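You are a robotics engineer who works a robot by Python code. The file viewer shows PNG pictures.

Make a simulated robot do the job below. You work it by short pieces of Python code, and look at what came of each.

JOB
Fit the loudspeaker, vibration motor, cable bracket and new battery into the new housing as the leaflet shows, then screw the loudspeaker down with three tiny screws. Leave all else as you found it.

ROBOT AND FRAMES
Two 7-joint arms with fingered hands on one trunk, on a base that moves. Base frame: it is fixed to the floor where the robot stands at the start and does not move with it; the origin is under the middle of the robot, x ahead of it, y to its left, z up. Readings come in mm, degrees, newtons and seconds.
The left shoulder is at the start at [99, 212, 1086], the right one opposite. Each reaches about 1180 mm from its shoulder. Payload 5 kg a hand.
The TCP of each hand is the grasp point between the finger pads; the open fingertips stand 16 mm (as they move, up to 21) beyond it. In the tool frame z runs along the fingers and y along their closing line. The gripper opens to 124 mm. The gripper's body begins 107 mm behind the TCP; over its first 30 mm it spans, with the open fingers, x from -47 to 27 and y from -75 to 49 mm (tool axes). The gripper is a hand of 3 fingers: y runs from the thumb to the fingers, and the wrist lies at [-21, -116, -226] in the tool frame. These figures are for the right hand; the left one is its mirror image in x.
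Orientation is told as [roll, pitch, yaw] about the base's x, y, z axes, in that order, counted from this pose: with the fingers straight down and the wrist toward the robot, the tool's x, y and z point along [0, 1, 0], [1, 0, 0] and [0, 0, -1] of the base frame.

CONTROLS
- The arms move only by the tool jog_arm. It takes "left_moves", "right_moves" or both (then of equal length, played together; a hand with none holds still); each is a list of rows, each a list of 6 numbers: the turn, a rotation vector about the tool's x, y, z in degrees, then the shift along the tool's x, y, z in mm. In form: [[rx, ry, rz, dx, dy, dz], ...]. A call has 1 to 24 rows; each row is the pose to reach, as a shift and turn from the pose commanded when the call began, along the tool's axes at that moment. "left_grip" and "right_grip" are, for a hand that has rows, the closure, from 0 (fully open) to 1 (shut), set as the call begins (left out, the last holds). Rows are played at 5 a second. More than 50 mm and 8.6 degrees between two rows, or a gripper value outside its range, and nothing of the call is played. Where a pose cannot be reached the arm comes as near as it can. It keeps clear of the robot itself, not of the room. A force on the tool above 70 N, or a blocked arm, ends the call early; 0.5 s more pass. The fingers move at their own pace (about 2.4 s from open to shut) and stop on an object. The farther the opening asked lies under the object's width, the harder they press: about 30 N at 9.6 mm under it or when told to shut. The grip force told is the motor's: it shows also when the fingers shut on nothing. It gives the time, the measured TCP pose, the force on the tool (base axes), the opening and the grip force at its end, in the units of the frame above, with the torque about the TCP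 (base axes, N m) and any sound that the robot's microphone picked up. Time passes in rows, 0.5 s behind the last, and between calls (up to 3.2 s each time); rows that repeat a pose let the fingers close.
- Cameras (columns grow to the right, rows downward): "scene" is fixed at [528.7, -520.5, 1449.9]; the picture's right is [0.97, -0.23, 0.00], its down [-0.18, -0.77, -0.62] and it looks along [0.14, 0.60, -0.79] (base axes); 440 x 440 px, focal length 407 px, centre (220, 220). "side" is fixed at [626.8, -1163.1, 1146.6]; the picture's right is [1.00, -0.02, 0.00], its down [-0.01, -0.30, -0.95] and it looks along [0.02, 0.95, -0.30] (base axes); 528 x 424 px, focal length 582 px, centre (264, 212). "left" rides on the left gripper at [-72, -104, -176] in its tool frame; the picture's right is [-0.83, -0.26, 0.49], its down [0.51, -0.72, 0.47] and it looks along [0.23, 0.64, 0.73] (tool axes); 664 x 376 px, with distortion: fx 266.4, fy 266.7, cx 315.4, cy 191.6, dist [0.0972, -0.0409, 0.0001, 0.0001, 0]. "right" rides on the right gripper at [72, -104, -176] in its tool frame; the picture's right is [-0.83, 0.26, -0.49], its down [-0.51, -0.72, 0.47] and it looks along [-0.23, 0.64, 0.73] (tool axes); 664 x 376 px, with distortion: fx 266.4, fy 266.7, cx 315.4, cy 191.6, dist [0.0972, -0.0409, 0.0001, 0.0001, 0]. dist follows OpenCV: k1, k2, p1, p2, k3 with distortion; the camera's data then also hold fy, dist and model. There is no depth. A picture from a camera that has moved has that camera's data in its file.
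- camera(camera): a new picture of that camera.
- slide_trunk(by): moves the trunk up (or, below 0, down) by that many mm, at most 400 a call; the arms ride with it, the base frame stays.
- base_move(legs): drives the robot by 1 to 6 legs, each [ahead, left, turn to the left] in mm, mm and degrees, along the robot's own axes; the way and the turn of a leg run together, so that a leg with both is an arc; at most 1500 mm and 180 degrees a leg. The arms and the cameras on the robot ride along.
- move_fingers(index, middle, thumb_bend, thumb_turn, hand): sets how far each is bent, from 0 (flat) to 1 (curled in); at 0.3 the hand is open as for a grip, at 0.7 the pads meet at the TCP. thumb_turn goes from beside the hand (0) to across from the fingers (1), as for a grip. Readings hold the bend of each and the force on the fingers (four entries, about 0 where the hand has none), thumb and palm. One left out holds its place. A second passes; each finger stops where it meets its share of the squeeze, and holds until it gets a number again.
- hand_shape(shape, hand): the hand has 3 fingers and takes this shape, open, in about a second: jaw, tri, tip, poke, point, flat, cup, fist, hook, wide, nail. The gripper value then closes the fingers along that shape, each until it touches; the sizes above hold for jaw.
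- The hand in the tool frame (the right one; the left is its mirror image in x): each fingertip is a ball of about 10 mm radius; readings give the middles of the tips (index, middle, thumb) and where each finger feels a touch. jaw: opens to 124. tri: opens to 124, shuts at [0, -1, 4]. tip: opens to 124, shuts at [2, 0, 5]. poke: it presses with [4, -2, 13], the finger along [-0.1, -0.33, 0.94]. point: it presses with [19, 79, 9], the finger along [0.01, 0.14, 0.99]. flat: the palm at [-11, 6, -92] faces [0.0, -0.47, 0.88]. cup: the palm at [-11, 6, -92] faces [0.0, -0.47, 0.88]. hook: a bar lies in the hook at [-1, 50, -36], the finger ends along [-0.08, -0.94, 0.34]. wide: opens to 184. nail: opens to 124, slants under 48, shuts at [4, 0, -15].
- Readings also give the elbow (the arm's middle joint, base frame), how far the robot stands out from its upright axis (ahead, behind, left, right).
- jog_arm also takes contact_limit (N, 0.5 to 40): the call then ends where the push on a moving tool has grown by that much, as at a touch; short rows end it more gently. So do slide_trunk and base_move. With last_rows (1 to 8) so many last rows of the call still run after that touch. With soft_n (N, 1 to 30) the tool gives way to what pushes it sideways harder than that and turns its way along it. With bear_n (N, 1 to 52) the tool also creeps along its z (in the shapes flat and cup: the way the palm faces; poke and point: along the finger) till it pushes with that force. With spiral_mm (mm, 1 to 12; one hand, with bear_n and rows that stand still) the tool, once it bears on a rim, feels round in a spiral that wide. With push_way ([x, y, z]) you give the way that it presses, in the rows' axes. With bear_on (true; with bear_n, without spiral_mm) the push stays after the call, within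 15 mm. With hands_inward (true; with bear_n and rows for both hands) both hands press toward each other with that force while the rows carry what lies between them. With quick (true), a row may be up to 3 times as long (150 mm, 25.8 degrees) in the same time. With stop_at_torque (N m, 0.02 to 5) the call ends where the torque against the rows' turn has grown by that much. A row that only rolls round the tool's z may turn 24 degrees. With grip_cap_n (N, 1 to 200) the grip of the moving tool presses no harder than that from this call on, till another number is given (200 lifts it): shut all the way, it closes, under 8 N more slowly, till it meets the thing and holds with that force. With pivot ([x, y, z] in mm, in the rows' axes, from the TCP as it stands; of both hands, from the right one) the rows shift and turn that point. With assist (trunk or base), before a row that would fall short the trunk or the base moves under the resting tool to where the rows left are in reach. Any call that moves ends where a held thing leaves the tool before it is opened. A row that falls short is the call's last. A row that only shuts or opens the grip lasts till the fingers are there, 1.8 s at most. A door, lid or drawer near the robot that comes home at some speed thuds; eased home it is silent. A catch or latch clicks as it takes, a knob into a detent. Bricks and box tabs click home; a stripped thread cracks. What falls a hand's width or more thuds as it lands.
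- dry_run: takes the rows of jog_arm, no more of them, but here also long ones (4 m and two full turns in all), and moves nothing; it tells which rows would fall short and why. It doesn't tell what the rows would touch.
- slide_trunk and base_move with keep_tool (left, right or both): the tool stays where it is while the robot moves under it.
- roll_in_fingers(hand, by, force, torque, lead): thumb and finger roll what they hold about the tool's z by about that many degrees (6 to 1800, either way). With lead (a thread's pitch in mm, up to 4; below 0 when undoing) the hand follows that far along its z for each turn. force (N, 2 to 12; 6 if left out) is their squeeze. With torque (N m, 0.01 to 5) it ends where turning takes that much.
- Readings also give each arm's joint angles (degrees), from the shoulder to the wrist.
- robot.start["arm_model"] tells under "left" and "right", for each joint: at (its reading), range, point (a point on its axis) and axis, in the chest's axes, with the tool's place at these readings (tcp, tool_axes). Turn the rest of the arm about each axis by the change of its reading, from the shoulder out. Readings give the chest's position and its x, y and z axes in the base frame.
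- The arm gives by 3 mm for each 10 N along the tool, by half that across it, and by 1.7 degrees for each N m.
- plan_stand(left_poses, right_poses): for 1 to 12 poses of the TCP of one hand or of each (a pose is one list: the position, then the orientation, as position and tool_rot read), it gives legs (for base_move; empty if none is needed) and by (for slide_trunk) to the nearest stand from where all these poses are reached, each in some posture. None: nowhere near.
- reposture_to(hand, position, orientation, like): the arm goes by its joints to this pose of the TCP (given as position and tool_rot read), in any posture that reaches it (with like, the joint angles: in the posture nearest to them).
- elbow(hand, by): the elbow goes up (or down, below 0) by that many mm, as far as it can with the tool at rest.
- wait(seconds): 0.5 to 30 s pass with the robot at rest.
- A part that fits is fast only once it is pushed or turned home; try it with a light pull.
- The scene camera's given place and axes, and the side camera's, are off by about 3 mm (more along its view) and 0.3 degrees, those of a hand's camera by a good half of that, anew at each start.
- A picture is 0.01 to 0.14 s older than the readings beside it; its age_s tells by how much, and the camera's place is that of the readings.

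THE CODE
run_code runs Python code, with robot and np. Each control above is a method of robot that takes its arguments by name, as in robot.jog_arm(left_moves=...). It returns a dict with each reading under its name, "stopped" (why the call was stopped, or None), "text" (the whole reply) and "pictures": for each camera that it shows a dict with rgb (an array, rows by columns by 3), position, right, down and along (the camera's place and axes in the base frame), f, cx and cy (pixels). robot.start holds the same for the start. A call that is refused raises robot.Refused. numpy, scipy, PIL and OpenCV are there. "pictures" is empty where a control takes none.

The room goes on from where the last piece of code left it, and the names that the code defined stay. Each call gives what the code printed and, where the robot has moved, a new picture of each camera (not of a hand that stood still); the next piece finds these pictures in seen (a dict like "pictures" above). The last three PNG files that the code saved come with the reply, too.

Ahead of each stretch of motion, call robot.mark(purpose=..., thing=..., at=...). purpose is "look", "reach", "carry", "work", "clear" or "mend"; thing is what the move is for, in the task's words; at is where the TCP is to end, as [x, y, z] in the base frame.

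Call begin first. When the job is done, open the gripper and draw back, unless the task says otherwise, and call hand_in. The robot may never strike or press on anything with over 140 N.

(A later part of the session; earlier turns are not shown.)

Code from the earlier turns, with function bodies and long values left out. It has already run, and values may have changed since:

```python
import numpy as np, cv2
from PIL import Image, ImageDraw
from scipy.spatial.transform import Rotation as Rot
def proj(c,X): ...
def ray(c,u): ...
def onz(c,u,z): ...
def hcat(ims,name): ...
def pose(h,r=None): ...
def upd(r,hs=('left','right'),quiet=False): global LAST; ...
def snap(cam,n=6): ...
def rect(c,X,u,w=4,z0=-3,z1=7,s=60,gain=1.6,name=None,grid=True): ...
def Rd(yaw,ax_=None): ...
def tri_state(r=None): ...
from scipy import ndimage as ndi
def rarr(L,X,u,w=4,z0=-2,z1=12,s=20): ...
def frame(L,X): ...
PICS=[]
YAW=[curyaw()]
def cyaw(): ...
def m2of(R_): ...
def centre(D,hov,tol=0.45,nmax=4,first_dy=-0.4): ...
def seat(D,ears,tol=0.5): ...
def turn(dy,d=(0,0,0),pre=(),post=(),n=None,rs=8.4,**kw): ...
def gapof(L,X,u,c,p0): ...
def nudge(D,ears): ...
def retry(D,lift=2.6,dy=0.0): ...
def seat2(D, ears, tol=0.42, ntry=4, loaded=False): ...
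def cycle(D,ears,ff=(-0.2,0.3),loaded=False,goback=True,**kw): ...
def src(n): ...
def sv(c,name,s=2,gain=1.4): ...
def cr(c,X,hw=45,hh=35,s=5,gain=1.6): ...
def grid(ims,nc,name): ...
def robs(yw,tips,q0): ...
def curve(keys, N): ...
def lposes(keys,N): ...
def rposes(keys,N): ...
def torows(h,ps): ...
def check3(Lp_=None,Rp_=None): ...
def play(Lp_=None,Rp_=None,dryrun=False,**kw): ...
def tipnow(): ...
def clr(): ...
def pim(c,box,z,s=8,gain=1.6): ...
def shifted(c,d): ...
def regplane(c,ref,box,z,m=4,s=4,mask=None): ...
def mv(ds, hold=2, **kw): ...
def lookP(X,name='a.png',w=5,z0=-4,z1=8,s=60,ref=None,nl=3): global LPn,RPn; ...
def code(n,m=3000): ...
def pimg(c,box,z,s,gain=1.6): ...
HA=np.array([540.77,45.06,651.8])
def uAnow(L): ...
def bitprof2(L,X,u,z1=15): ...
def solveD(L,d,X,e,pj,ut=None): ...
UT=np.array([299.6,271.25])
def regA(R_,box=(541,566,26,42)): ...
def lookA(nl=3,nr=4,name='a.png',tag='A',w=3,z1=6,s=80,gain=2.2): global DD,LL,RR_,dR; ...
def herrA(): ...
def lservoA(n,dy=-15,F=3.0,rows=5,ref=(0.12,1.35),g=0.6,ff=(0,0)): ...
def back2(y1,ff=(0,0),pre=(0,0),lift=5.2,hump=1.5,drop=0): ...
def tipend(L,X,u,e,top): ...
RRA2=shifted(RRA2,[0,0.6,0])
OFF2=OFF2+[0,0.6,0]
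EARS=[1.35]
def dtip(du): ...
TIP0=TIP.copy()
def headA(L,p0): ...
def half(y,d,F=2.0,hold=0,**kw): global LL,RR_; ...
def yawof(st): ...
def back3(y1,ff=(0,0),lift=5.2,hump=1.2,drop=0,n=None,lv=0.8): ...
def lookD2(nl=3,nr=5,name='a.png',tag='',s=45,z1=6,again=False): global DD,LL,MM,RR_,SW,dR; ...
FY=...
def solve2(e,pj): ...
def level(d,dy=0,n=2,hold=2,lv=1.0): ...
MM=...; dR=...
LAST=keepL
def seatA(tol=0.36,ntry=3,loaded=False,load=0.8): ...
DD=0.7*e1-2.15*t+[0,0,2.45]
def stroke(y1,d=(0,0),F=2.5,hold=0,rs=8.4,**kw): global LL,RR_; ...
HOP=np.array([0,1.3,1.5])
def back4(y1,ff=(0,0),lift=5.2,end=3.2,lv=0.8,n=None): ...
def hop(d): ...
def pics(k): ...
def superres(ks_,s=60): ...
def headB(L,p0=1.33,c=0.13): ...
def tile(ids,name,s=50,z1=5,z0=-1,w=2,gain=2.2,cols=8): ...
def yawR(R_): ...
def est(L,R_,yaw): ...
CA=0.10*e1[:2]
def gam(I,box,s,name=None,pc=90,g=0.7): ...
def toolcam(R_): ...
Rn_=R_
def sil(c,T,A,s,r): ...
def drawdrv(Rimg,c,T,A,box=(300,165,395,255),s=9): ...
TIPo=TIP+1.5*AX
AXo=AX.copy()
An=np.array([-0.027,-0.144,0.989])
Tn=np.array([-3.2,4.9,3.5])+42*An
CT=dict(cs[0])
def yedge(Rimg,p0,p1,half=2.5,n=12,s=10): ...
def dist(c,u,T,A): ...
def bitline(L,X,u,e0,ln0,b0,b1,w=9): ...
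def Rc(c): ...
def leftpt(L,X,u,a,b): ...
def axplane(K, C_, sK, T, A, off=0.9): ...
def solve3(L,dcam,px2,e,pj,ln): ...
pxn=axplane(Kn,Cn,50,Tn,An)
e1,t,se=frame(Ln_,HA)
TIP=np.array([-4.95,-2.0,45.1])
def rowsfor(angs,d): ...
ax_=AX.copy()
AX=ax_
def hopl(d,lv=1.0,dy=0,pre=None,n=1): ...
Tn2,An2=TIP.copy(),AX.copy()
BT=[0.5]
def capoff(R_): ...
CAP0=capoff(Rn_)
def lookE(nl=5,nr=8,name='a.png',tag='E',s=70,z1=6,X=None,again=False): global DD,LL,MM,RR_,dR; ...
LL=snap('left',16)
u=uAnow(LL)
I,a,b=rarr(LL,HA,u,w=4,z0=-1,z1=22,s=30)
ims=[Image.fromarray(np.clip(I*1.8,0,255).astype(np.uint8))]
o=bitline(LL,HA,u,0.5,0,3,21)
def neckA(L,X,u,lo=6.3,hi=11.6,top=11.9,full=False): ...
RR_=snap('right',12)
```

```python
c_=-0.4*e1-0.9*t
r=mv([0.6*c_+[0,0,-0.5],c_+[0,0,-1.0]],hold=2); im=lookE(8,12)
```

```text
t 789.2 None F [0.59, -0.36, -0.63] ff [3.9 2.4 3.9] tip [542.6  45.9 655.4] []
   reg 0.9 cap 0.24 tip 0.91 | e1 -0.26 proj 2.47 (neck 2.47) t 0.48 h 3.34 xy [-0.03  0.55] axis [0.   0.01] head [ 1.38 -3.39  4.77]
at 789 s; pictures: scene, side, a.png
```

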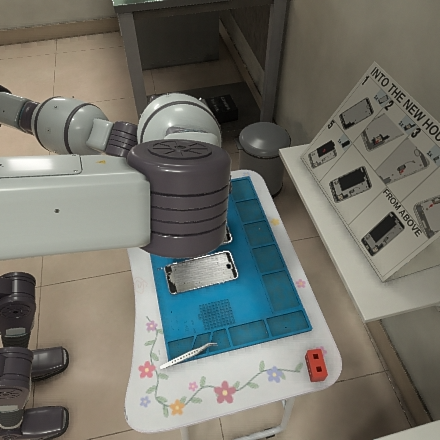

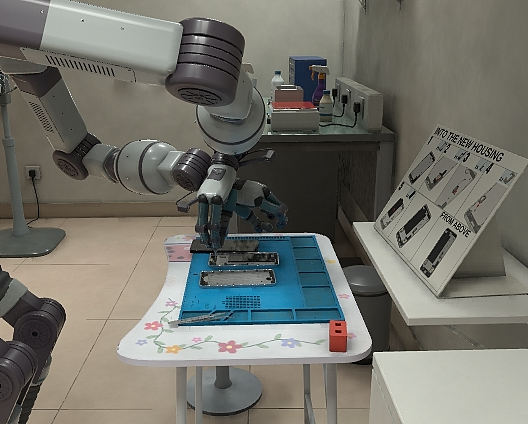

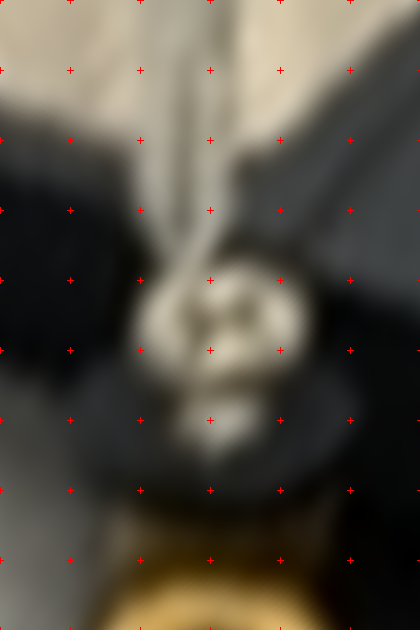

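```python
c_=np.array([-0.15,-0.62,0])
r=mv([c_+[0,0,-0.7],c_+[0,0,-1.9],c_+[0,0,-3.0]],hold=3); im=lookE(8,10)
```

```text
t 790.5 None F [-0.14, 0.16, 2.37] ff [4.4 2.9 4.6] tip [541.   43.1 652.9] []
   reg 0.93 cap -0.17 tip 0.82 | e1 0.30 proj 1.52 (neck 1.52) t -0.56 h 1.47 xy [ 0.03 -0.63] axis [0.01 0.01] head [ 1.27 -3.41  4.69]
at 791 s; pictures: scene, side, a.png
```

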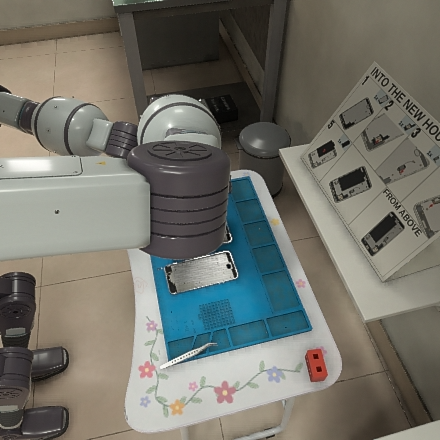

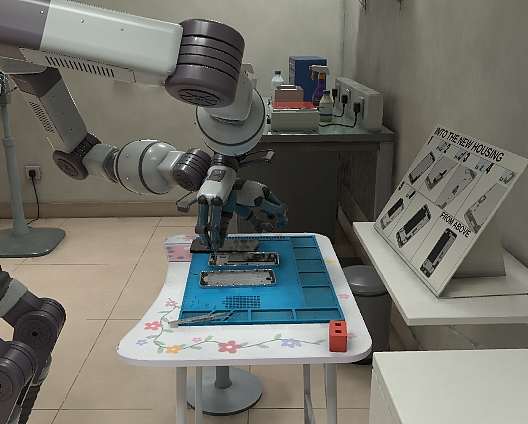

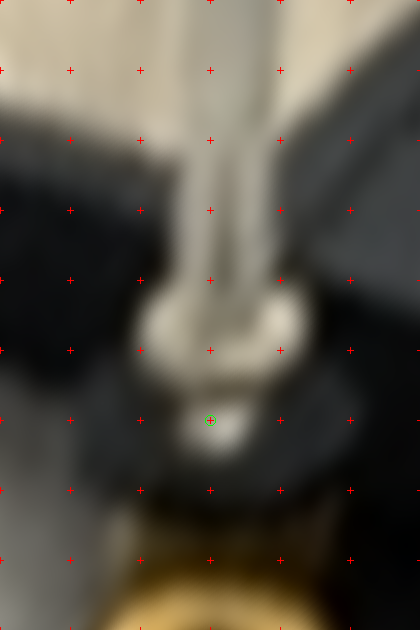

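```python
LL=snap('left',16)
ims=[rect(L,HA,uAnow(L),w=3,z0=-1,z1=24,s=36,gain=1.7) for L in (PICS[-3][2],PICS[-2][2],LL,PICS[105][2],PICS[106][2],PICS[142][2])]; hcat(ims,'a.png')
ims=[rect(L,HA,uAnow(L),w=2,z0=-1,z1=6,s=70,gain=2.0) for L in (PICS[-3][2],PICS[-2][2],LL,PICS[105][2],PICS[106][2],PICS[142][2])]; hcat(ims,'b.png')
```

```text
at 791 s; pictures: a.png, b.png
```

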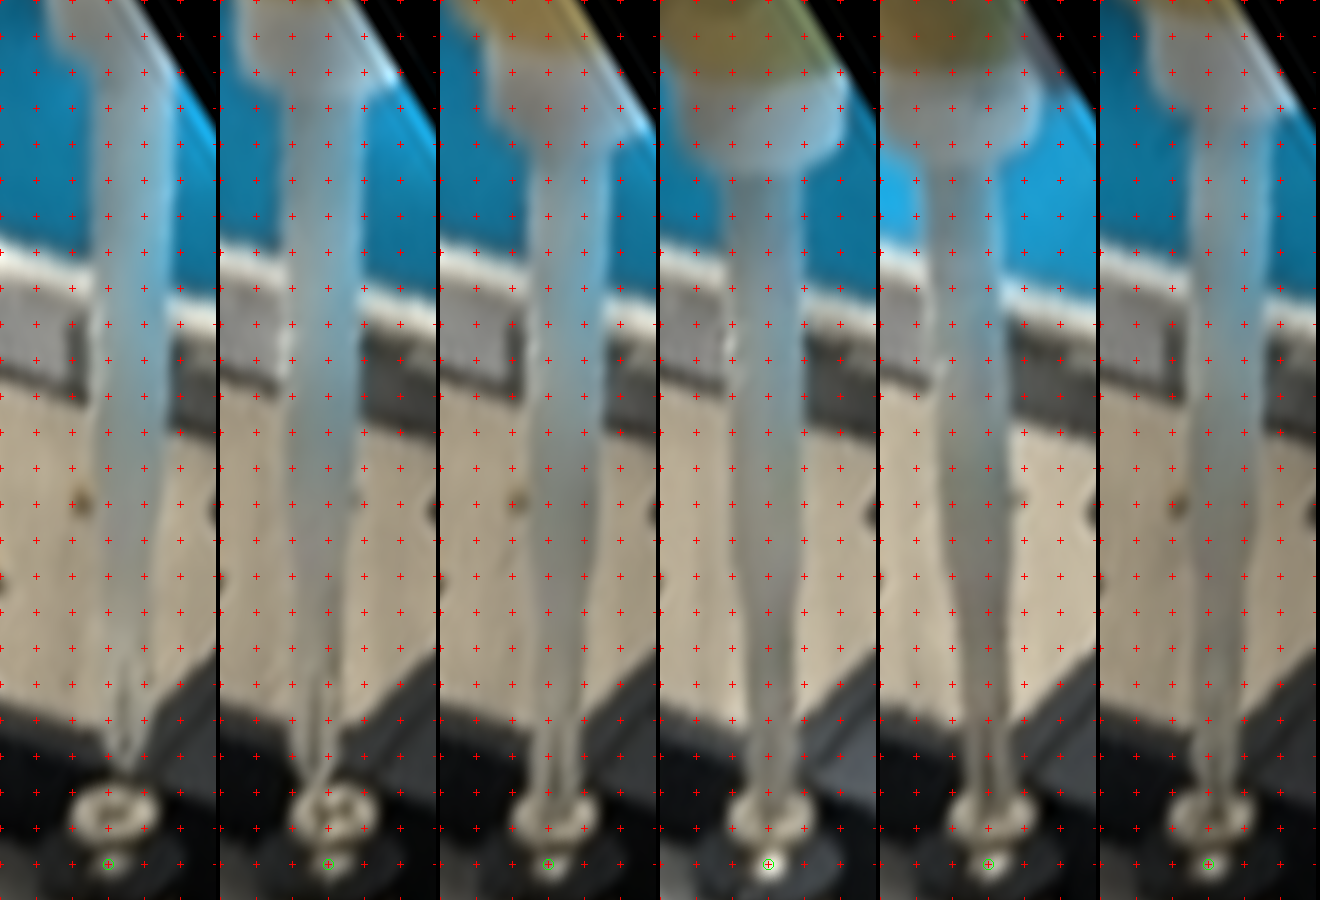

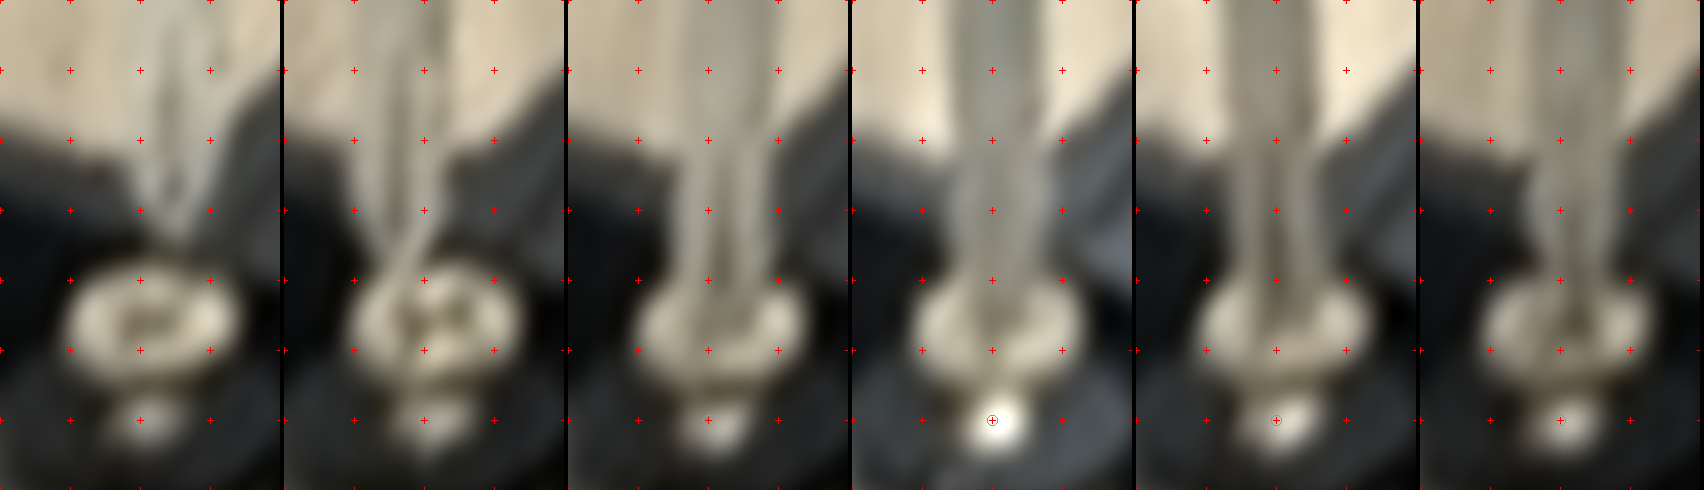

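```python
def collar(L,X,u,e=0.1):
    I,a,b=rarr(L,X,u,w=5,z0=12,z1=25,s=20); g=ndi.gaussian_filter(I[...,0],1.5)
    row=g[abs(b-17.8)<0.4].mean(0); cu=a[np.argmax(ndi.uniform_filter1d(row,44)*(abs(a)<3.5))]
    pr=g[:,abs(a-cu+1.65)<0.12].mean(1); gr=-np.gradient(pr)*((b>17.9)&(b<23.5)); k=gr.argmax(); w=np.clip(gr-0.5*gr[k],0,None)*(abs(b-b[k])<0.7); return (w*b).sum()/w.sum()
print([round(collar(PICS[i][2],HA,uAnow(PICS[i][2])),2) for i in (99,101,103,104,105,106,130,133,142,-3,-2,-1)])
def stroke(y1,d=(0,0),F=2.5,hold=0,rs=8.4,**kw):
    global LL,RR_
    p,R0_=pose('right'); y0=cyaw(); dy=y1-y0; n=max(int(np.ceil(abs(dy)/rs)),1); rows=[]; up=-AX
    for k in list(range(1,n+1))+[n]*hold:
        s_=np.r_[FY(y0+dy*k/n)-FY(y0)+np.array(d[:2])*k/n,0]; rows.append([float(x) for x in np.r_[up*dy*k/n,R0_.T@s_]])
    r=robot.jog_arm(right_moves=rows,pivot=[float(x) for x in TIP],bear_n=F,push_way=[float(x) for x in AX],**kw); upd(r,('right',),quiet=True); YAW[0]=y1
    p,R=pose('right'); LL=snap('left',6); RR_=snap('right',4); u=uAnow(LL); e,pj,ln=neckA(LL,HA,u); hd=headB(LL,EARS[0]); PICS.append((LAST['t'],'stroke',LL,RR_,None,None))
    print('t',r['t'],'yaw %.1f'%cyaw(),r['stopped'],'F',r.get('right_mean force') or r['right_wrist_force'],'ff',np.array(r['right_finger forces'])[[0,1,4]],'tip',tipnow().round(1),[l for l in r['text'].split('\n') if 'sound' in l or 'heard' in l or 'short' in l])
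    print('    head',hd,'bit e1 %.2f proj %.2f collar %.2f lean %.3f (hand %.3f) cap %.2f'%(e,pj,collar(LL,HA,u),ln,-(R@AX)@e1,capoff(RR_)-CAP0),r['right_ft_torque'],r['right_width'])
    ok=abs(e-0.13)<0.35 and -0.7<pj-hd[0]<0.35 and not r['stopped']; return ok,rect(LL,HA,u,w=3,z0=-3,z1=5,s=60,gain=2.0),hd
robot.mark(purpose='work',thing='second screw',at=[541,45,698])
ok,im,hd=stroke(156); im.save('a.png'); print(ok)
```

```text
code506:4: RuntimeWarning: Mean of empty slice.
  pr=g[:,abs(a-cu+1.65)<0.12].mean(1); gr=-np.gradient(pr)*((b>17.9)&(b<23.5)); k=gr.argmax(); w=np.clip(gr-0.5*gr[k],0,None)*(abs(b-b[k])<0.7); return (w*b).sum()/w.sum()
[np.float64(19.67), np.float64(nan), np.float64(19.58), np.float64(19.66), np.float64(19.29), np.float64(19.48), np.float64(20.83), np.float64(20.28), np.float64(21.02), np.float64(22.31), np.float64(21.58), np.float64(20.31)]
t 793.3 yaw 156.0 None F [0.2, -0.1, 2.3] ff [4.7 3.5 4.8] tip [542.2  47.6 654.3] []
    head [ 1.27 -3.45  4.71] bit e1 0.11 proj 0.97 collar 19.21 lean -0.046 (hand 0.004) cap 0.69 [0.02, 0.01, -0.02] 7.0
True
at 793 s; pictures: scene, right, side, a.png
```

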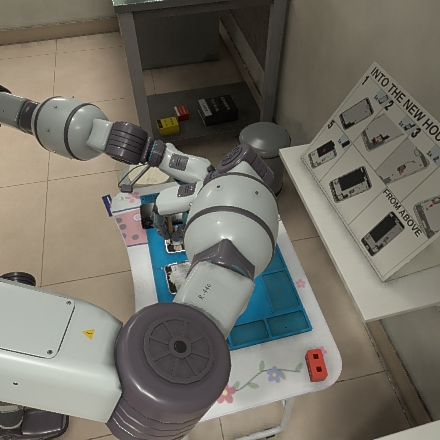

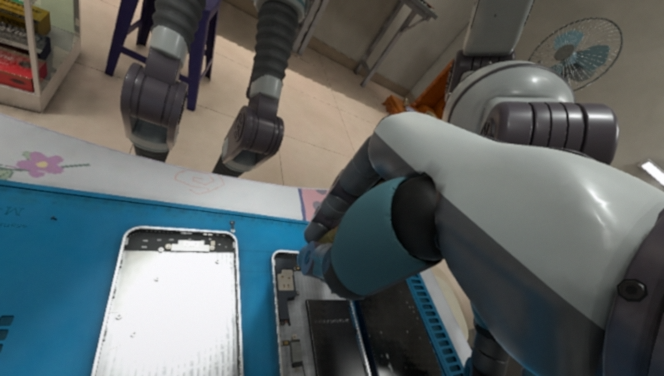

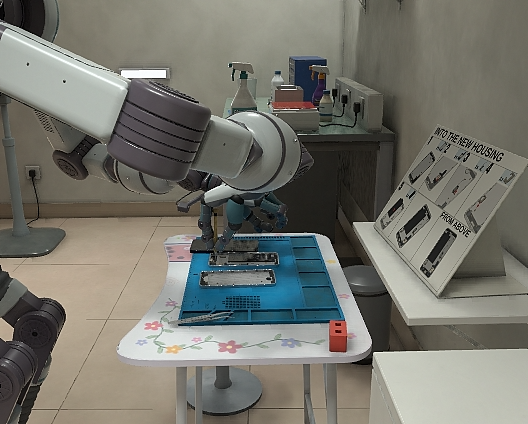

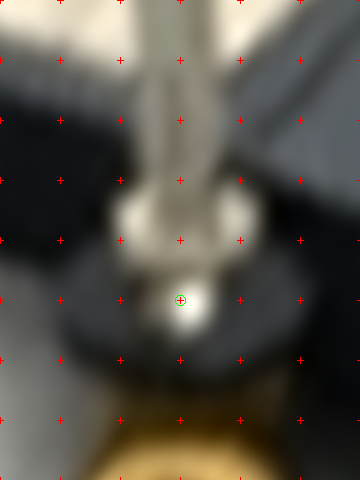

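```python
im=rect(LL,HA,uAnow(LL),w=6,z0=-1,z1=27,s=32,gain=1.5,name='a.png')
o=bitline(LL,HA,uAnow(LL),0.1,-0.04,5,18.5); print(o[::14].round(2),np.polyfit(o[:,0],o[:,1],1))
p,R=pose('right'); print(R@AX, LAST['right_fingertips'])
hcat([gam(PICS[-2][3]['rgb'],(300,165,395,255),8,pc=92),gam(RR_['rgb'],(300,165,395,255),8,pc=92)],'b.png')
```

```text
[[ 5.03 -0.1   1.4 ]
 [ 5.72 -0.12  1.39]
 [ 6.43 -0.15  1.4 ]
 [ 7.12 -0.16  1.46]
 [ 7.82 -0.19  1.76]
 [ 8.52 -0.24  1.98]
 [ 9.22 -0.26  1.99]
 [ 9.93 -0.19  2.25]
 [10.62 -0.31  2.03]
 [11.32 -0.35  2.04]
 [12.02 -0.38  2.03]
 [12.72 -0.33  2.11]
 [13.42 -0.44  2.28]
 [14.12 -0.3   1.9 ]
 [14.82 -0.42  2.06]
 [15.52 -0.54  2.07]
 [16.23 -0.53  1.94]
 [16.92 -0.61  2.04]
 [17.62 -0.62  2.03]
 [18.32 -0.65  2.07]] [-0.04  0.13]
[ 0.    0.01 -1.  ] [[3.4, 15.0, 5.0], [-15.9, 8.7, 4.2], [1.1, -6.6, 1.8]]
at 793 s; pictures: a.png, b.png
```

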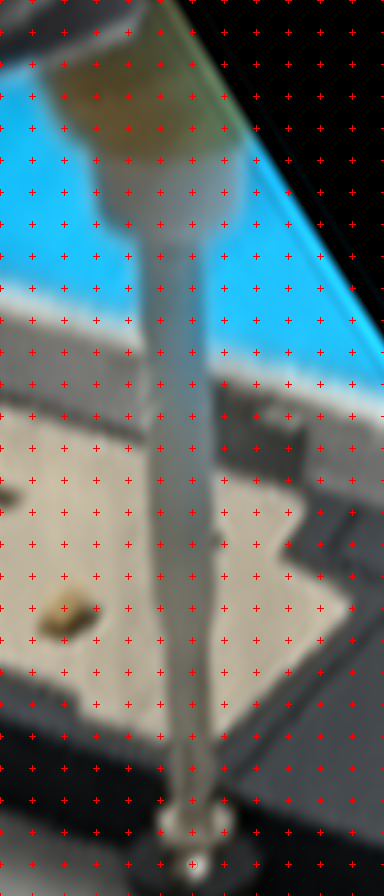

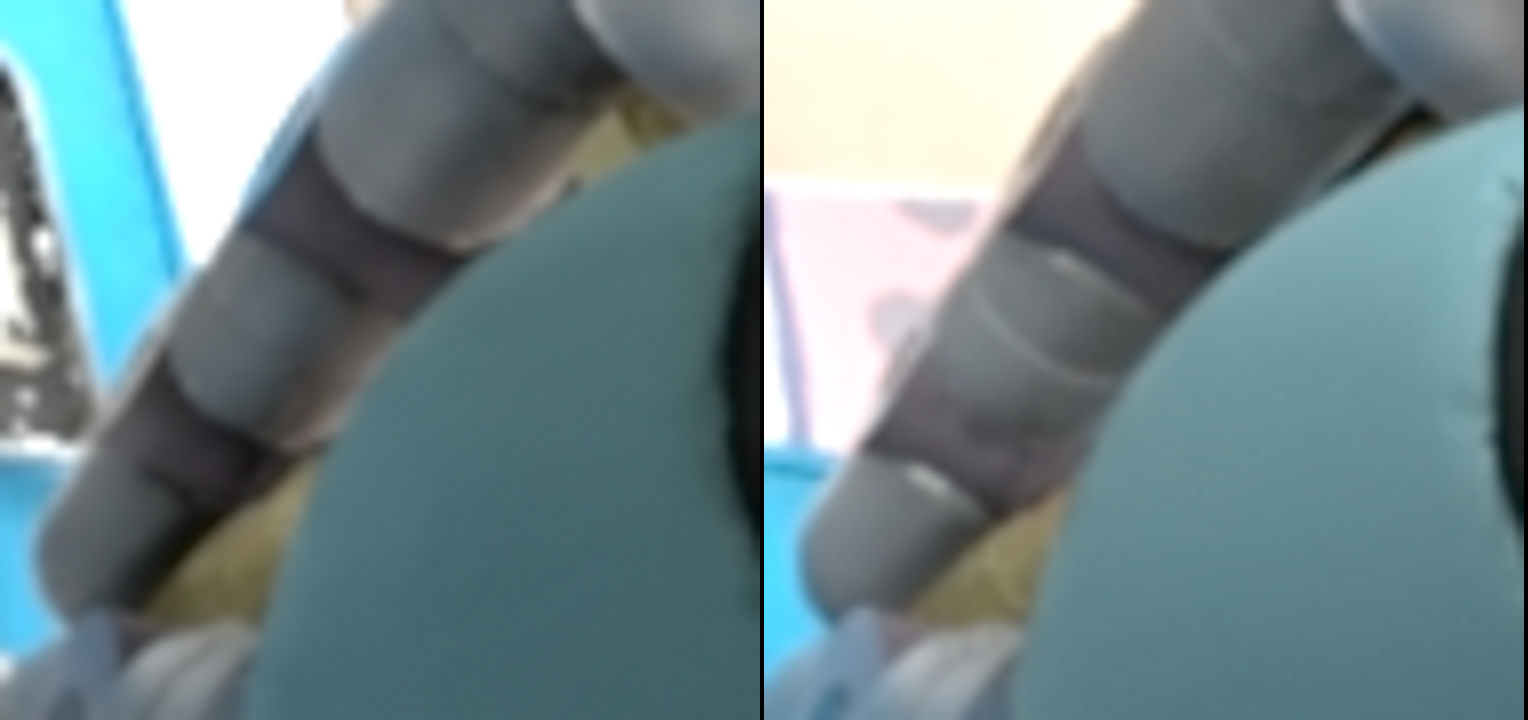

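```python
UTn=UT+proj(CT,Tn2)-proj(CT,TIP0); print(UT,proj(CT,TIP0),UTn,pxn[0])
d_,q=regA(RR_); N=onz(d_,UTn,HA[2]+1.0)-HA; print(q,N.round(2),'e1 %.2f t %.2f'%(N@e1,N@t))
for i in (-4,-3,-2):
    R_=PICS[i][3]; d_,q=regplane(shifted(R_,OFF2),RRA2,(548,585,26,47),653.2,m=5); N=onz(d_,UTn,HA[2]+PICS[i][4][2])-HA; print(q,'nominal e1 %.2f t %.2f'%(N@e1,N@t),'est %.2f %.2f'%(PICS[i][4]@e1,PICS[i][4]@t))
for i in (99,100,101,102,103,104,105):
    R_=PICS[i][3]; d_,q=regA(R_); N=onz(d_,UT,HA[2]+1.4)-HA; L=PICS[i][2]; print(i,round(yawof(R_['st'])%360),q,'nominal e1 %.2f t %.2f'%(N@e1,N@t),'lean %.3f'%neckA(L,HA,uAnow(L))[2])
```

```text
[299.6  271.25] [300.86 269.67] [294.23 270.63] [295.36 268.02]
0.93 [ 2.19 -0.26  1.  ] e1 -1.76 t -1.34
0.91 nominal e1 -1.02 t 1.66 est 0.49 1.03
0.9 nominal e1 -1.72 t 1.10 est -0.25 0.48
0.93 nominal e1 -1.65 t 0.36 est 0.30 -0.56
99 164 0.93 nominal e1 0.21 t 0.23 lean 0.017
100 149 0.92 nominal e1 0.63 t -0.64 lean 0.028
101 134 0.93 nominal e1 0.46 t -0.17 lean 0.020
102 118 0.91 nominal e1 0.03 t 0.41 lean -0.003
103 102 0.86 nominal e1 0.79 t 0.73 lean 0.007
104 86 0.77 nominal e1 0.37 t -0.16 lean -0.008
105 68 0.57 nominal e1 0.70 t 1.61 lean -0.019
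at 793 s; pictures: none, as the robot has not moved
```

```python
nT=np.array([0.865,0.502,0.]); TIP=np.array([-5.93,-1.84,45.1])-0.6*nT
def stroke(y1,d=(0,0),F=2.5,hold=0,rs=8.4,ramp=None,**kw):
    global LL,RR_
    p,R0_=pose('right'); y0=cyaw(); dy=y1-y0; n=max(int(np.ceil(abs(dy)/rs)),1); rows=[]; up=-AX
    for k in list(range(1,n+1))+[n]*hold:
        s_=np.r_[FY(y0+dy*k/n)-FY(y0)+np.array(d[:2])*min(k/(ramp or n),1),0]; rows.append([float(x) for x in np.r_[up*dy*k/n,R0_.T@s_]])
    r=robot.jog_arm(right_moves=rows,pivot=[float(x) for x in TIP],bear_n=F,push_way=[float(x) for x in AX],**kw); upd(r,('right',),quiet=True); YAW[0]=y1
    p,R=pose('right'); LL=snap('left',6); RR_=snap('right',4); u=uAnow(LL); e,pj,ln=neckA(LL,HA,u); hd=headB(LL,EARS[0]); PICS.append((LAST['t'],'stroke',LL,RR_,None,None))
    print('t',r['t'],'yaw %.1f'%cyaw(),r['stopped'],'F',r.get('right_mean force') or r['right_wrist_force'],'ff',np.array(r['right_finger forces'])[[0,1,4]],'tip',tipnow().round(1),[l for l in r['text'].split('\n') if 'sound' in l or 'heard' in l or 'short' in l])
    print('    head',hd,'bit e1 %.2f proj %.2f collar %.2f lean %.3f (hand %.3f) cap %.2f'%(e,pj,collar(LL,HA,u),ln,-(R@AX)@e1,capoff(RR_)-CAP0),r['right_ft_torque'],r['right_width'],r['right_fingertips'][1])
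    ok=abs(e-0.13)<0.35 and -0.7<pj-hd[0]<0.35 and not r['stopped']
    return ok,[rect(LL,HA,u,w=3,z0=-3,z1=5,s=60,gain=2.0),gam(RR_['rgb'],(300,165,395,255),5,pc=92)],hd
EARS[0]=1.22
ok,im,hd=stroke(-24,d=2.0*e1,ramp=6); hcat(im,'a.png'); print(ok)
```

```text
t 798.1 yaw -24.2 None F [-0.2, 0.3, 2.3] ff [4.9 4.4 5.3] tip [541.2  45.9 653.7] []
    head [ 1.05 -3.59  4.64] bit e1 0.11 proj 0.97 collar nan lean -0.051 (hand 0.006) cap 0.35 [-0.01, 0.02, 0.0] 7.0 [-14.5, 7.6, 4.2]
True
at 799 s; pictures: scene, right, side, a.png
```

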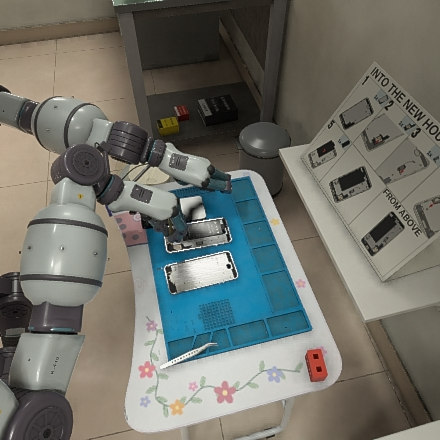

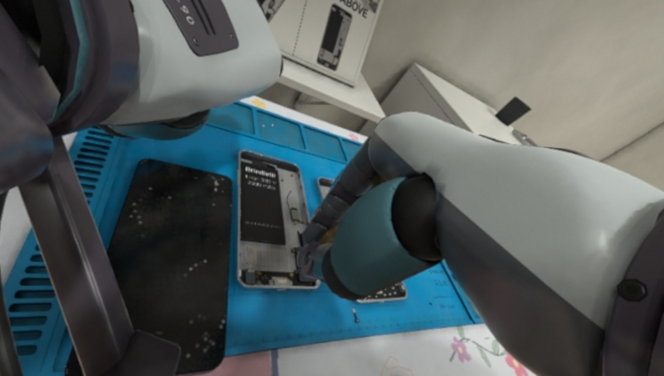

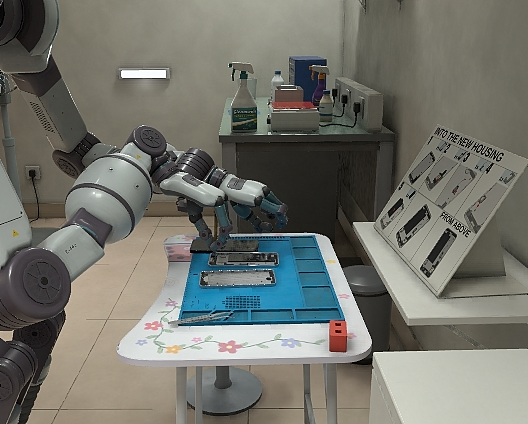

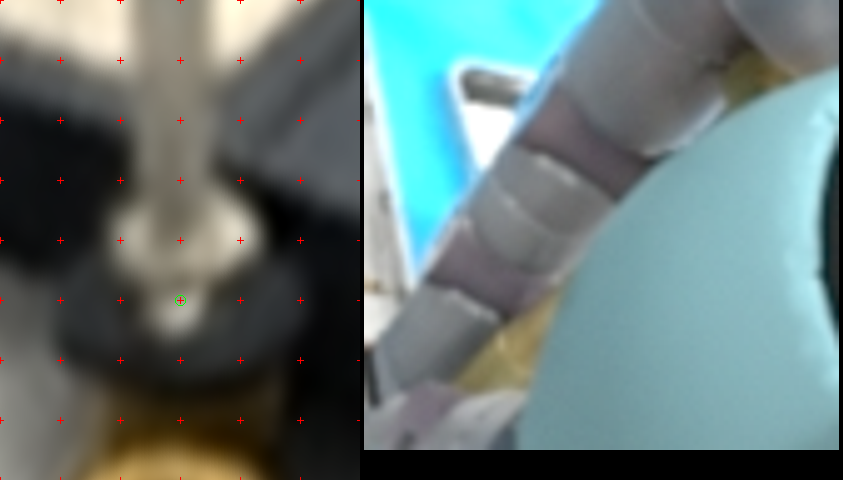

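```python
LL=snap('left',10); RR_=snap('right',14)
im=rect(LL,HA,uAnow(LL),w=8,z0=-1,z1=29,s=30,gain=1.5,name='a.png')
o=bitline(LL,HA,uAnow(LL),0.1,-0.04,5,18.5); print(o[::14].round(2),np.polyfit(o[:,0],o[:,1],1))
p,R=pose('right'); print(R@AX, LAST['right_fingertips'],LAST['right_touch'],LAST['right_bend']); tri_state()
hcat([drawdrv(Rn_,CT,Tn2,An2),drawdrv(RR_,CT,Tn2,An2)],'b.png'); print(capoff(RR_)-CAP0)
for R_ in (Rn_,PICS[-4][3],PICS[-3][3],PICS[-2][3],RR_): print(np.round([dist(CT,u,Tn,An) for u in yedge(R_,(319,238),(333,226),half=4)],2))
```

```text
[[ 5.03 -0.17  1.38]
 [ 5.72 -0.19  1.39]
 [ 6.43 -0.21  1.37]
 [ 7.12 -0.24  1.5 ]
 [ 7.82 -0.24  1.71]
 [ 8.52 -0.28  1.98]
 [ 9.22 -0.3   2.03]
 [ 9.93 -0.13  2.42]
 [10.62 -0.38  1.99]
 [11.32 -0.37  2.  ]
 [12.02 -0.4   1.98]
 [12.72 -0.34  2.12]
 [13.42 -0.36  2.1 ]
 [14.12 -0.37  2.08]
 [14.82 -0.3   1.83]
 [15.52 -0.49  1.84]
 [16.23 -0.5   1.96]
 [16.92 -0.58  1.92]
 [17.62 -0.49  2.08]
 [18.32 -0.61  1.88]] [-0.03 -0.01]
[ 0.    0.01 -1.  ] [[3.4, 15.0, 5.0], [-14.5, 7.6, 4.2], [1.1, -6.6, 1.8]] [[-1.5, 9.0, 4.7], [-7.4, 6.9, 4.2], [-2.6, 1.5, 2.9]] [0.66, 0.7, 0.72, 1.0]
centre [-3.3  5.3] gaps im,mt,ti [113. 122. 125.] ff [4.9 4.4 5.3] normal [ 0.02 -0.15  0.99]
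0.45859453828306407
[4.83 4.96 5.23 5.32 5.34 5.42 4.95 4.74 4.3  4.18 3.98 4.09]
[4.64 4.77 5.06 5.17 5.1  5.03 4.96 4.68 4.32 4.06 3.93 4.06]
[4.63 4.68 4.95 5.06 5.01 4.99 5.   4.83 4.51 4.2  3.92 4.05]
[4.34 4.47 4.27 4.29 4.42 4.43 4.26 4.03 3.82 3.5  3.25 3.34]
[4.54 4.59 4.76 4.8  4.81 4.81 4.83 4.71 4.56 4.39 4.13 4.1 ]
at 799 s; pictures: a.png, b.png
```

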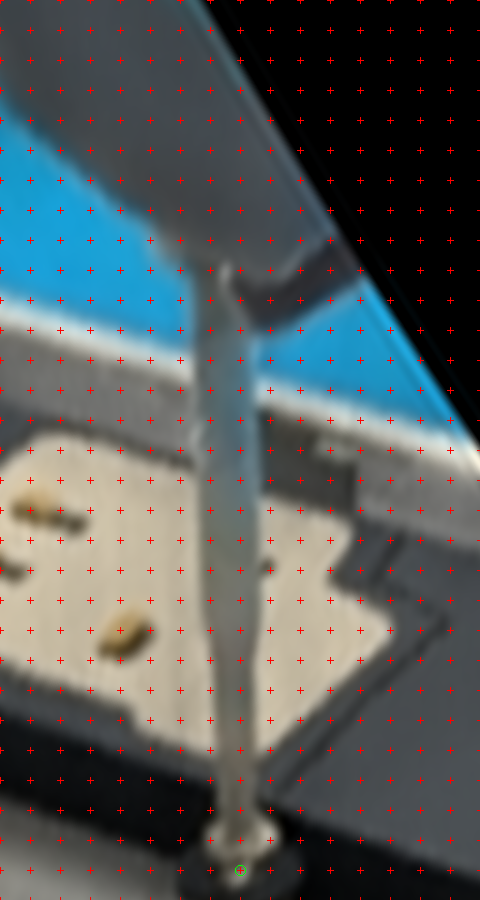

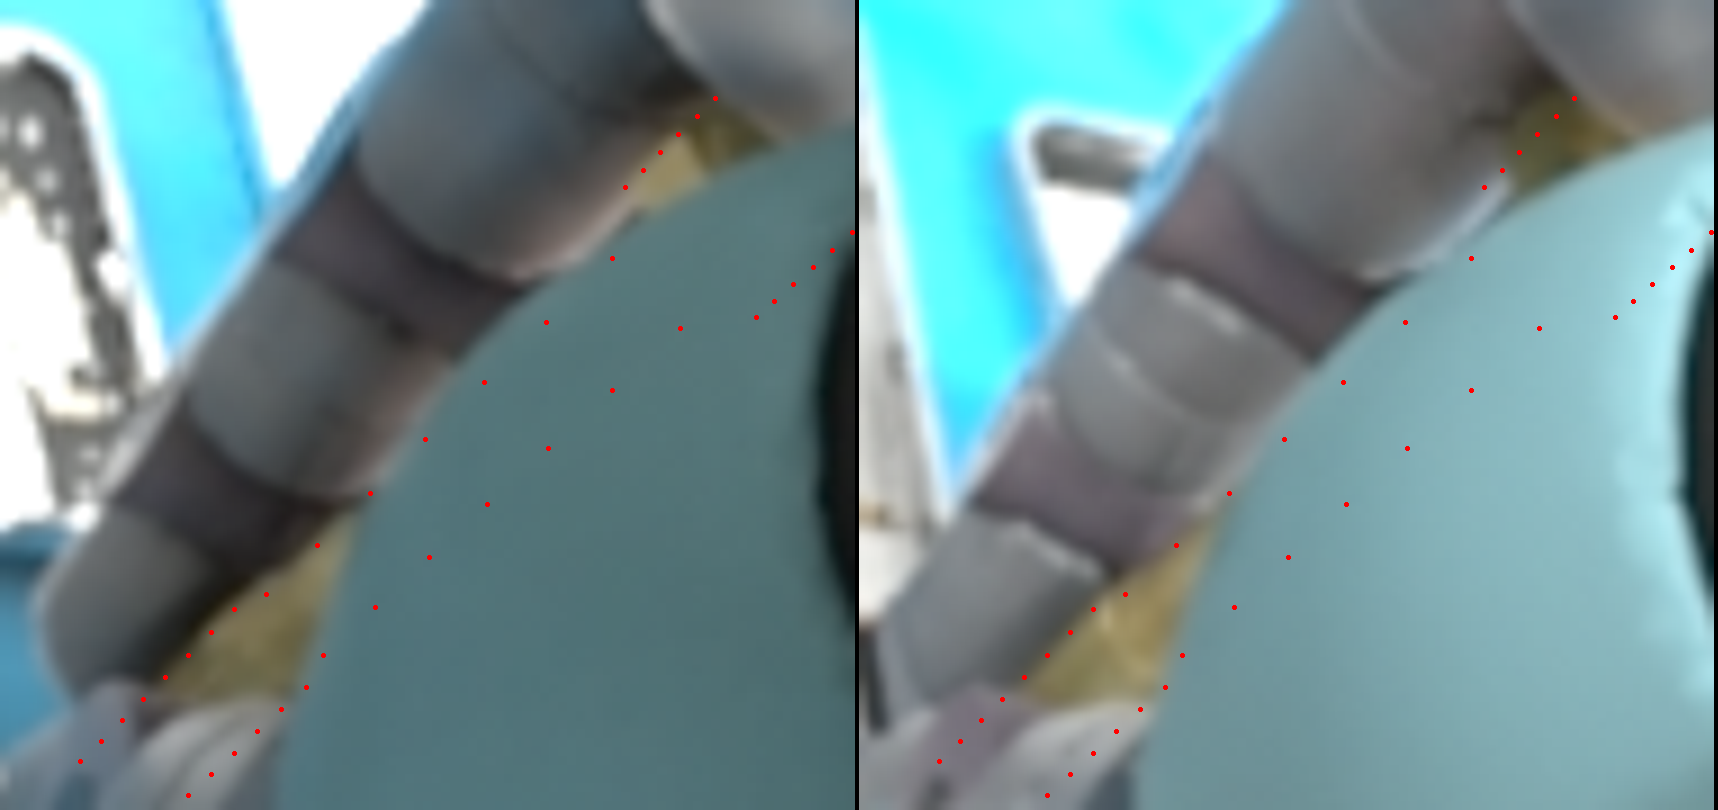

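```python
EARS[0]=1.18; BT[0]=0.75
r=back4(246.3,ff=(0,0.3),lift=4.6,end=3.2); print(r['right_finger forces']); im=lookE(8,12)
print('collar',collar(LL,HA,uAnow(LL)),np.round([dist(CT,u,Tn,An) for u in yedge(RR_,(319,238),(333,226),half=4)],2))
```

```text
BACK t 803.7 yaw 246.3 lean [ 0.01 -0.01] None ff [4.1 3.4 4.1] tip [539.7  45.6 653.9] elbow [552.7, -189.2, 1105.3] []
[4.1, 3.4, 0.0, 0.0, 4.1, 0.0]
   reg 0.89 cap -0.14 tip 0.36 | e1 0.59 proj 3.28 (neck 3.97) t -2.46 h 2.29 xy [ 0.76 -2.41] axis [ 0.01 -0.01] head [ 1.11 -3.58  4.69]
collar nan [4.72 4.81 4.91 5.01 4.93 4.9  4.75 4.32 4.04 3.76 3.73 3.86]
at 804 s; pictures: scene, right, side, a.png
```

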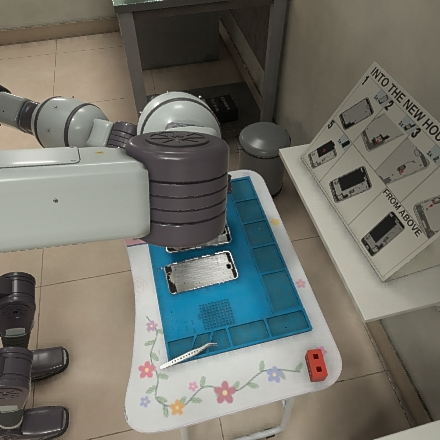

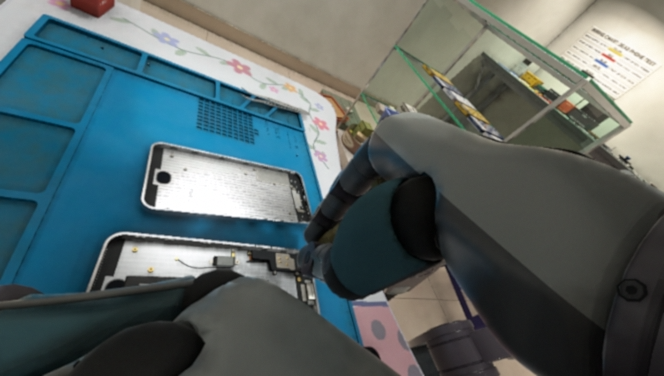

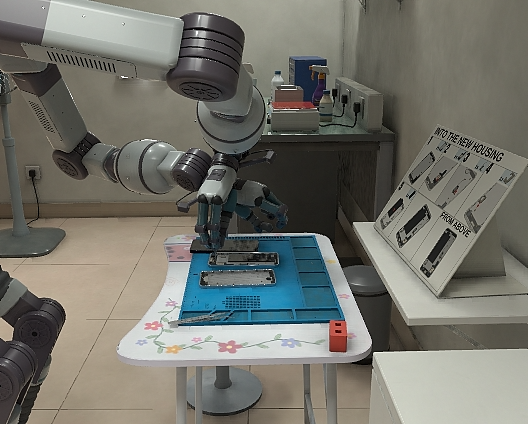

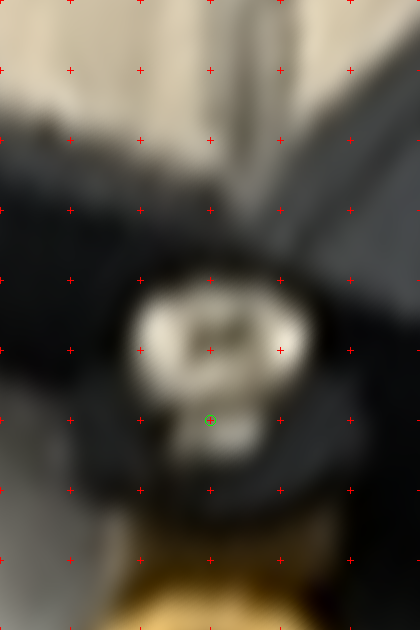

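```python
from scipy.interpolate import PchipInterpolator
FYold=FY; ys=np.array([-60,-24,12,48,84,120,156,192,228,246,280.]); wgt=np.interp(ys,[-24,66,156,246],[0,0.7,1.3,0])
FY=PchipInterpolator(ys,np.array([np.nan_to_num(FYold(y)) for y in ys])+wgt[:,None]*e1[:2]); print(FY(np.array([246,156,66,-24.])))
TIP=np.array([-4.7,-1.95,44.5])
r=hop(np.r_[CA-DD[:2],3.4-DD[2]]); im=lookE(8,12)
```

```text
[[ 0.    0.  ]
 [-0.26  1.63]
 [ 1.08  2.89]
 [ 1.4   1.  ]]
t 804.8 None F [0.58, -0.11, -0.21] ff [4.2 3.5 4.1] tip [542.   46.2 655.9] []
   reg 0.88 cap 0.22 tip 0.66 | e1 0.14 proj 2.37 (neck 2.37) t 0.26 h 3.07 xy [-0.25  0.15] axis [ 0.01 -0.01] head [ 1.16 -3.55  4.71]
at 805 s; pictures: scene, side, a.png
```

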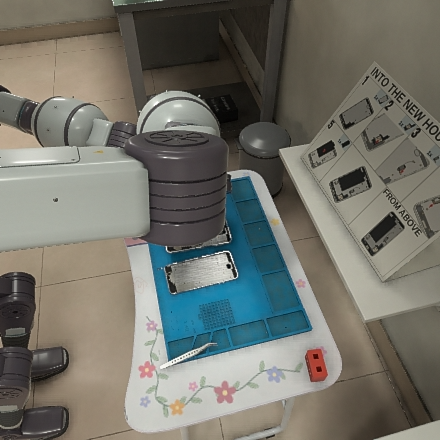

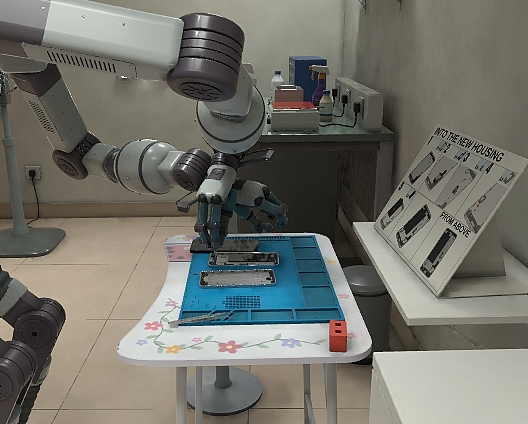

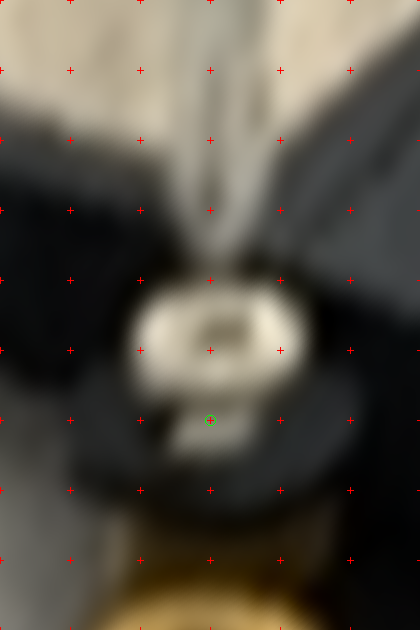

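```python
c_=-0.03*e1
r=mv([c_+[0,0,-0.8],c_+[0,0,-2.0],c_+[0,0,-3.0]],hold=2); im=lookE(8,10); print('collar',collar(LL,HA,uAnow(LL)))
```

```text
t 805.9 None F [0.23, 0.12, 1.54] ff [4.3 3.6 4.3] tip [541.3  46.6 654.5] []
   reg 0.88 cap 0.55 tip 0.84 | e1 0.20 proj 1.22 (neck 1.22) t 0.41 h 1.78 xy [-0.38  0.25] axis [ 0.   -0.01] head [ 1.07 -3.56  4.63]
collar nan
at 806 s; pictures: scene, side, a.png
```

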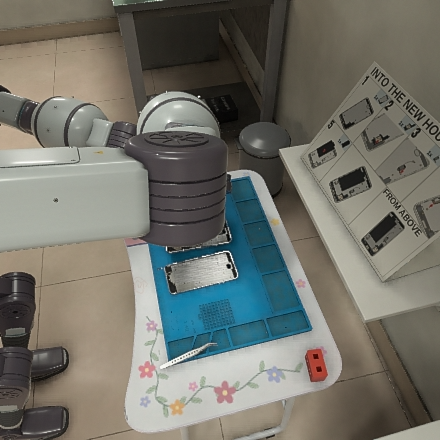

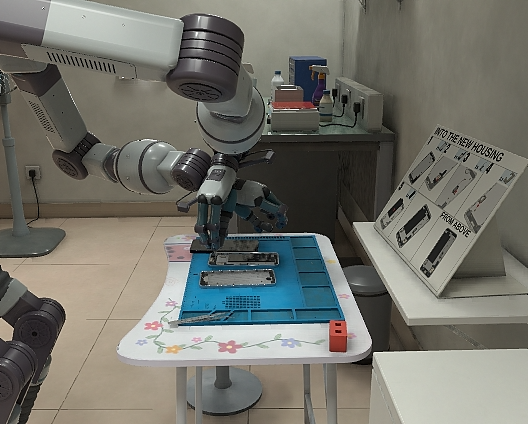

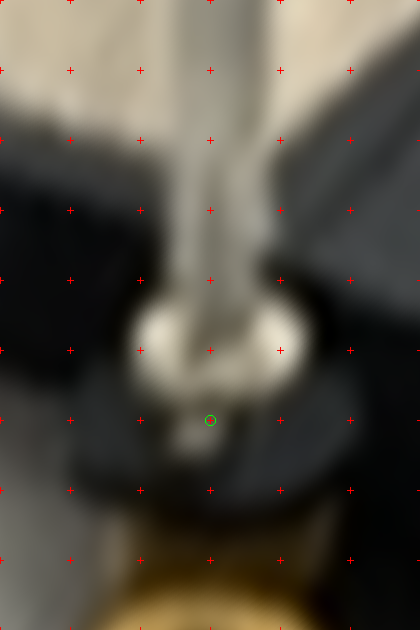

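```python
EARS[0]=1.08
ok,im1,hd=stroke(66)
if ok:
    EARS[0]=1.03; ok,im2,hd=stroke(-24); im1+=im2
hcat(im1,'a.png'); print(ok,LAST['right_finger forces'])
```

```text
t 810.9 yaw 65.8 None F [1.0, -0.7, 2.1] ff [4.9 4.5 5.8] tip [542.6  49.8 653.4] []
    head [ 0.91 -3.62  4.53] bit e1 0.02 proj 0.52 collar nan lean -0.101 (hand -0.004) cap -1.03 [-0.04, 0.02, -0.03] 6.5 [-14.9, 8.6, 4.1]
t 813.8 yaw -23.8 None F [-1.6, 0.3, 2.8] ff [4.7 4.8 5.6] tip [543.1  47.4 654.4] []
    head [ 0.91 -3.61  4.52] bit e1 0.13 proj 0.82 collar nan lean -0.067 (hand -0.003) cap 1.02 [-0.02, 0.04, 0.0] 6.5 [-14.9, 8.6, 4.1]
True [4.7, 4.8, 0.0, 0.0, 5.6, 0.0]
at 814 s; pictures: scene, right, side, a.png
```

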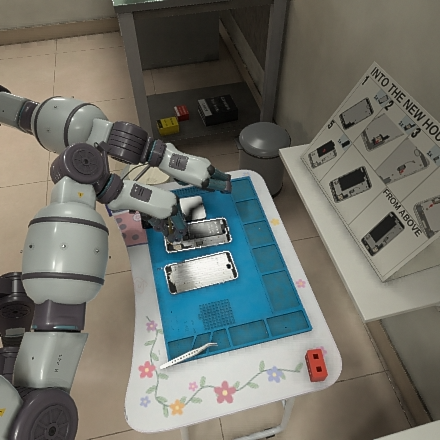

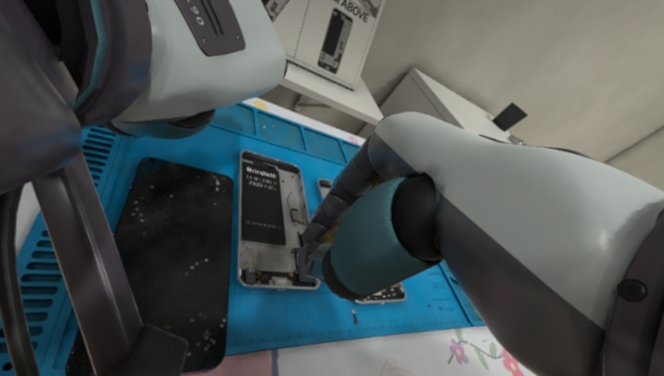

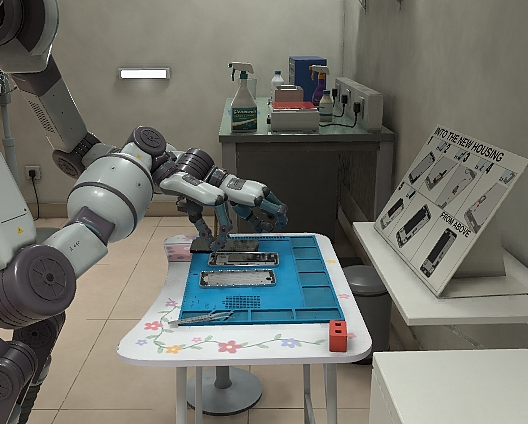

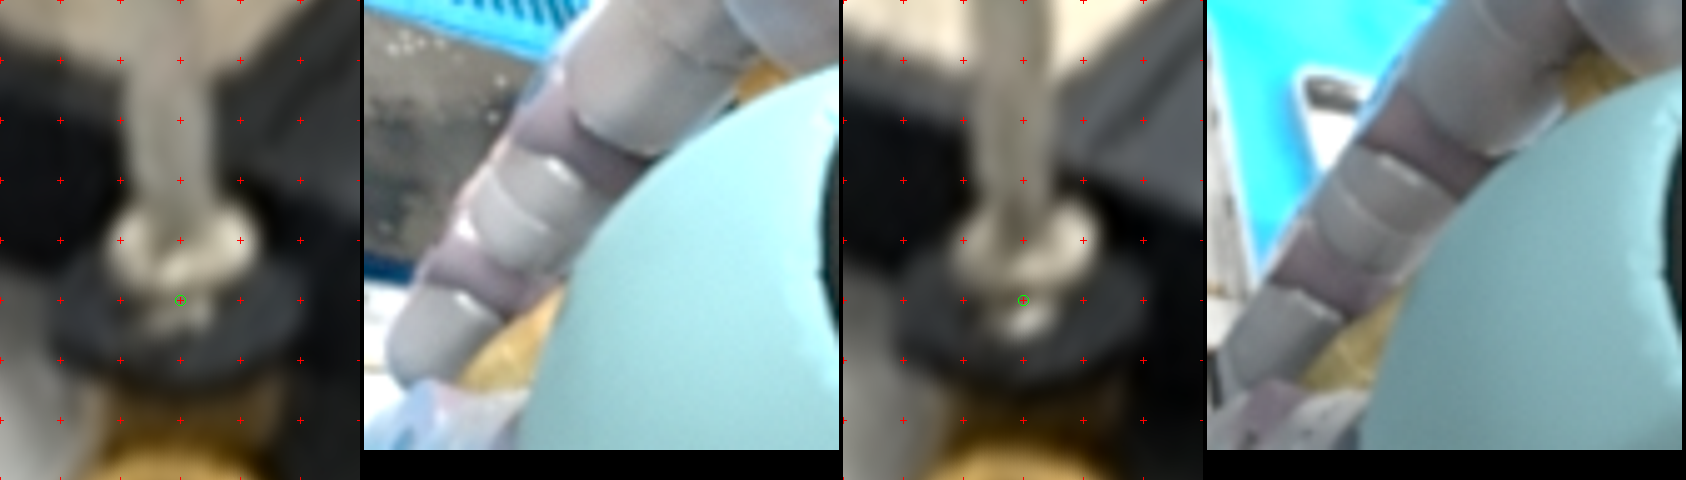

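```python
EARS[0]=1.0
r=back4(246.3,ff=(0,0.3),lift=4.8,end=3.9); im=lookE(8,12); print(r['right_joint angles'])
```

```text
BACK t 819.3 yaw 246.4 lean [-0.  0.] None ff [4.  3.4 4.1] tip [541.7  47.3 657.5] elbow [555.5, -196.2, 1098.5] []
   reg 0.87 cap -0.15 tip 0.07 | e1 -0.71 proj 2.94 (neck 3.72) t 0.28 h 3.78 xy [0.47 0.6 ] axis [0.02 0.01] head [ 1.02 -3.59  4.61]
[111.8, 2.0, -115.4, 89.0, 97.6, -107.9, -155.6]
at 819 s; pictures: scene, right, side, a.png
```

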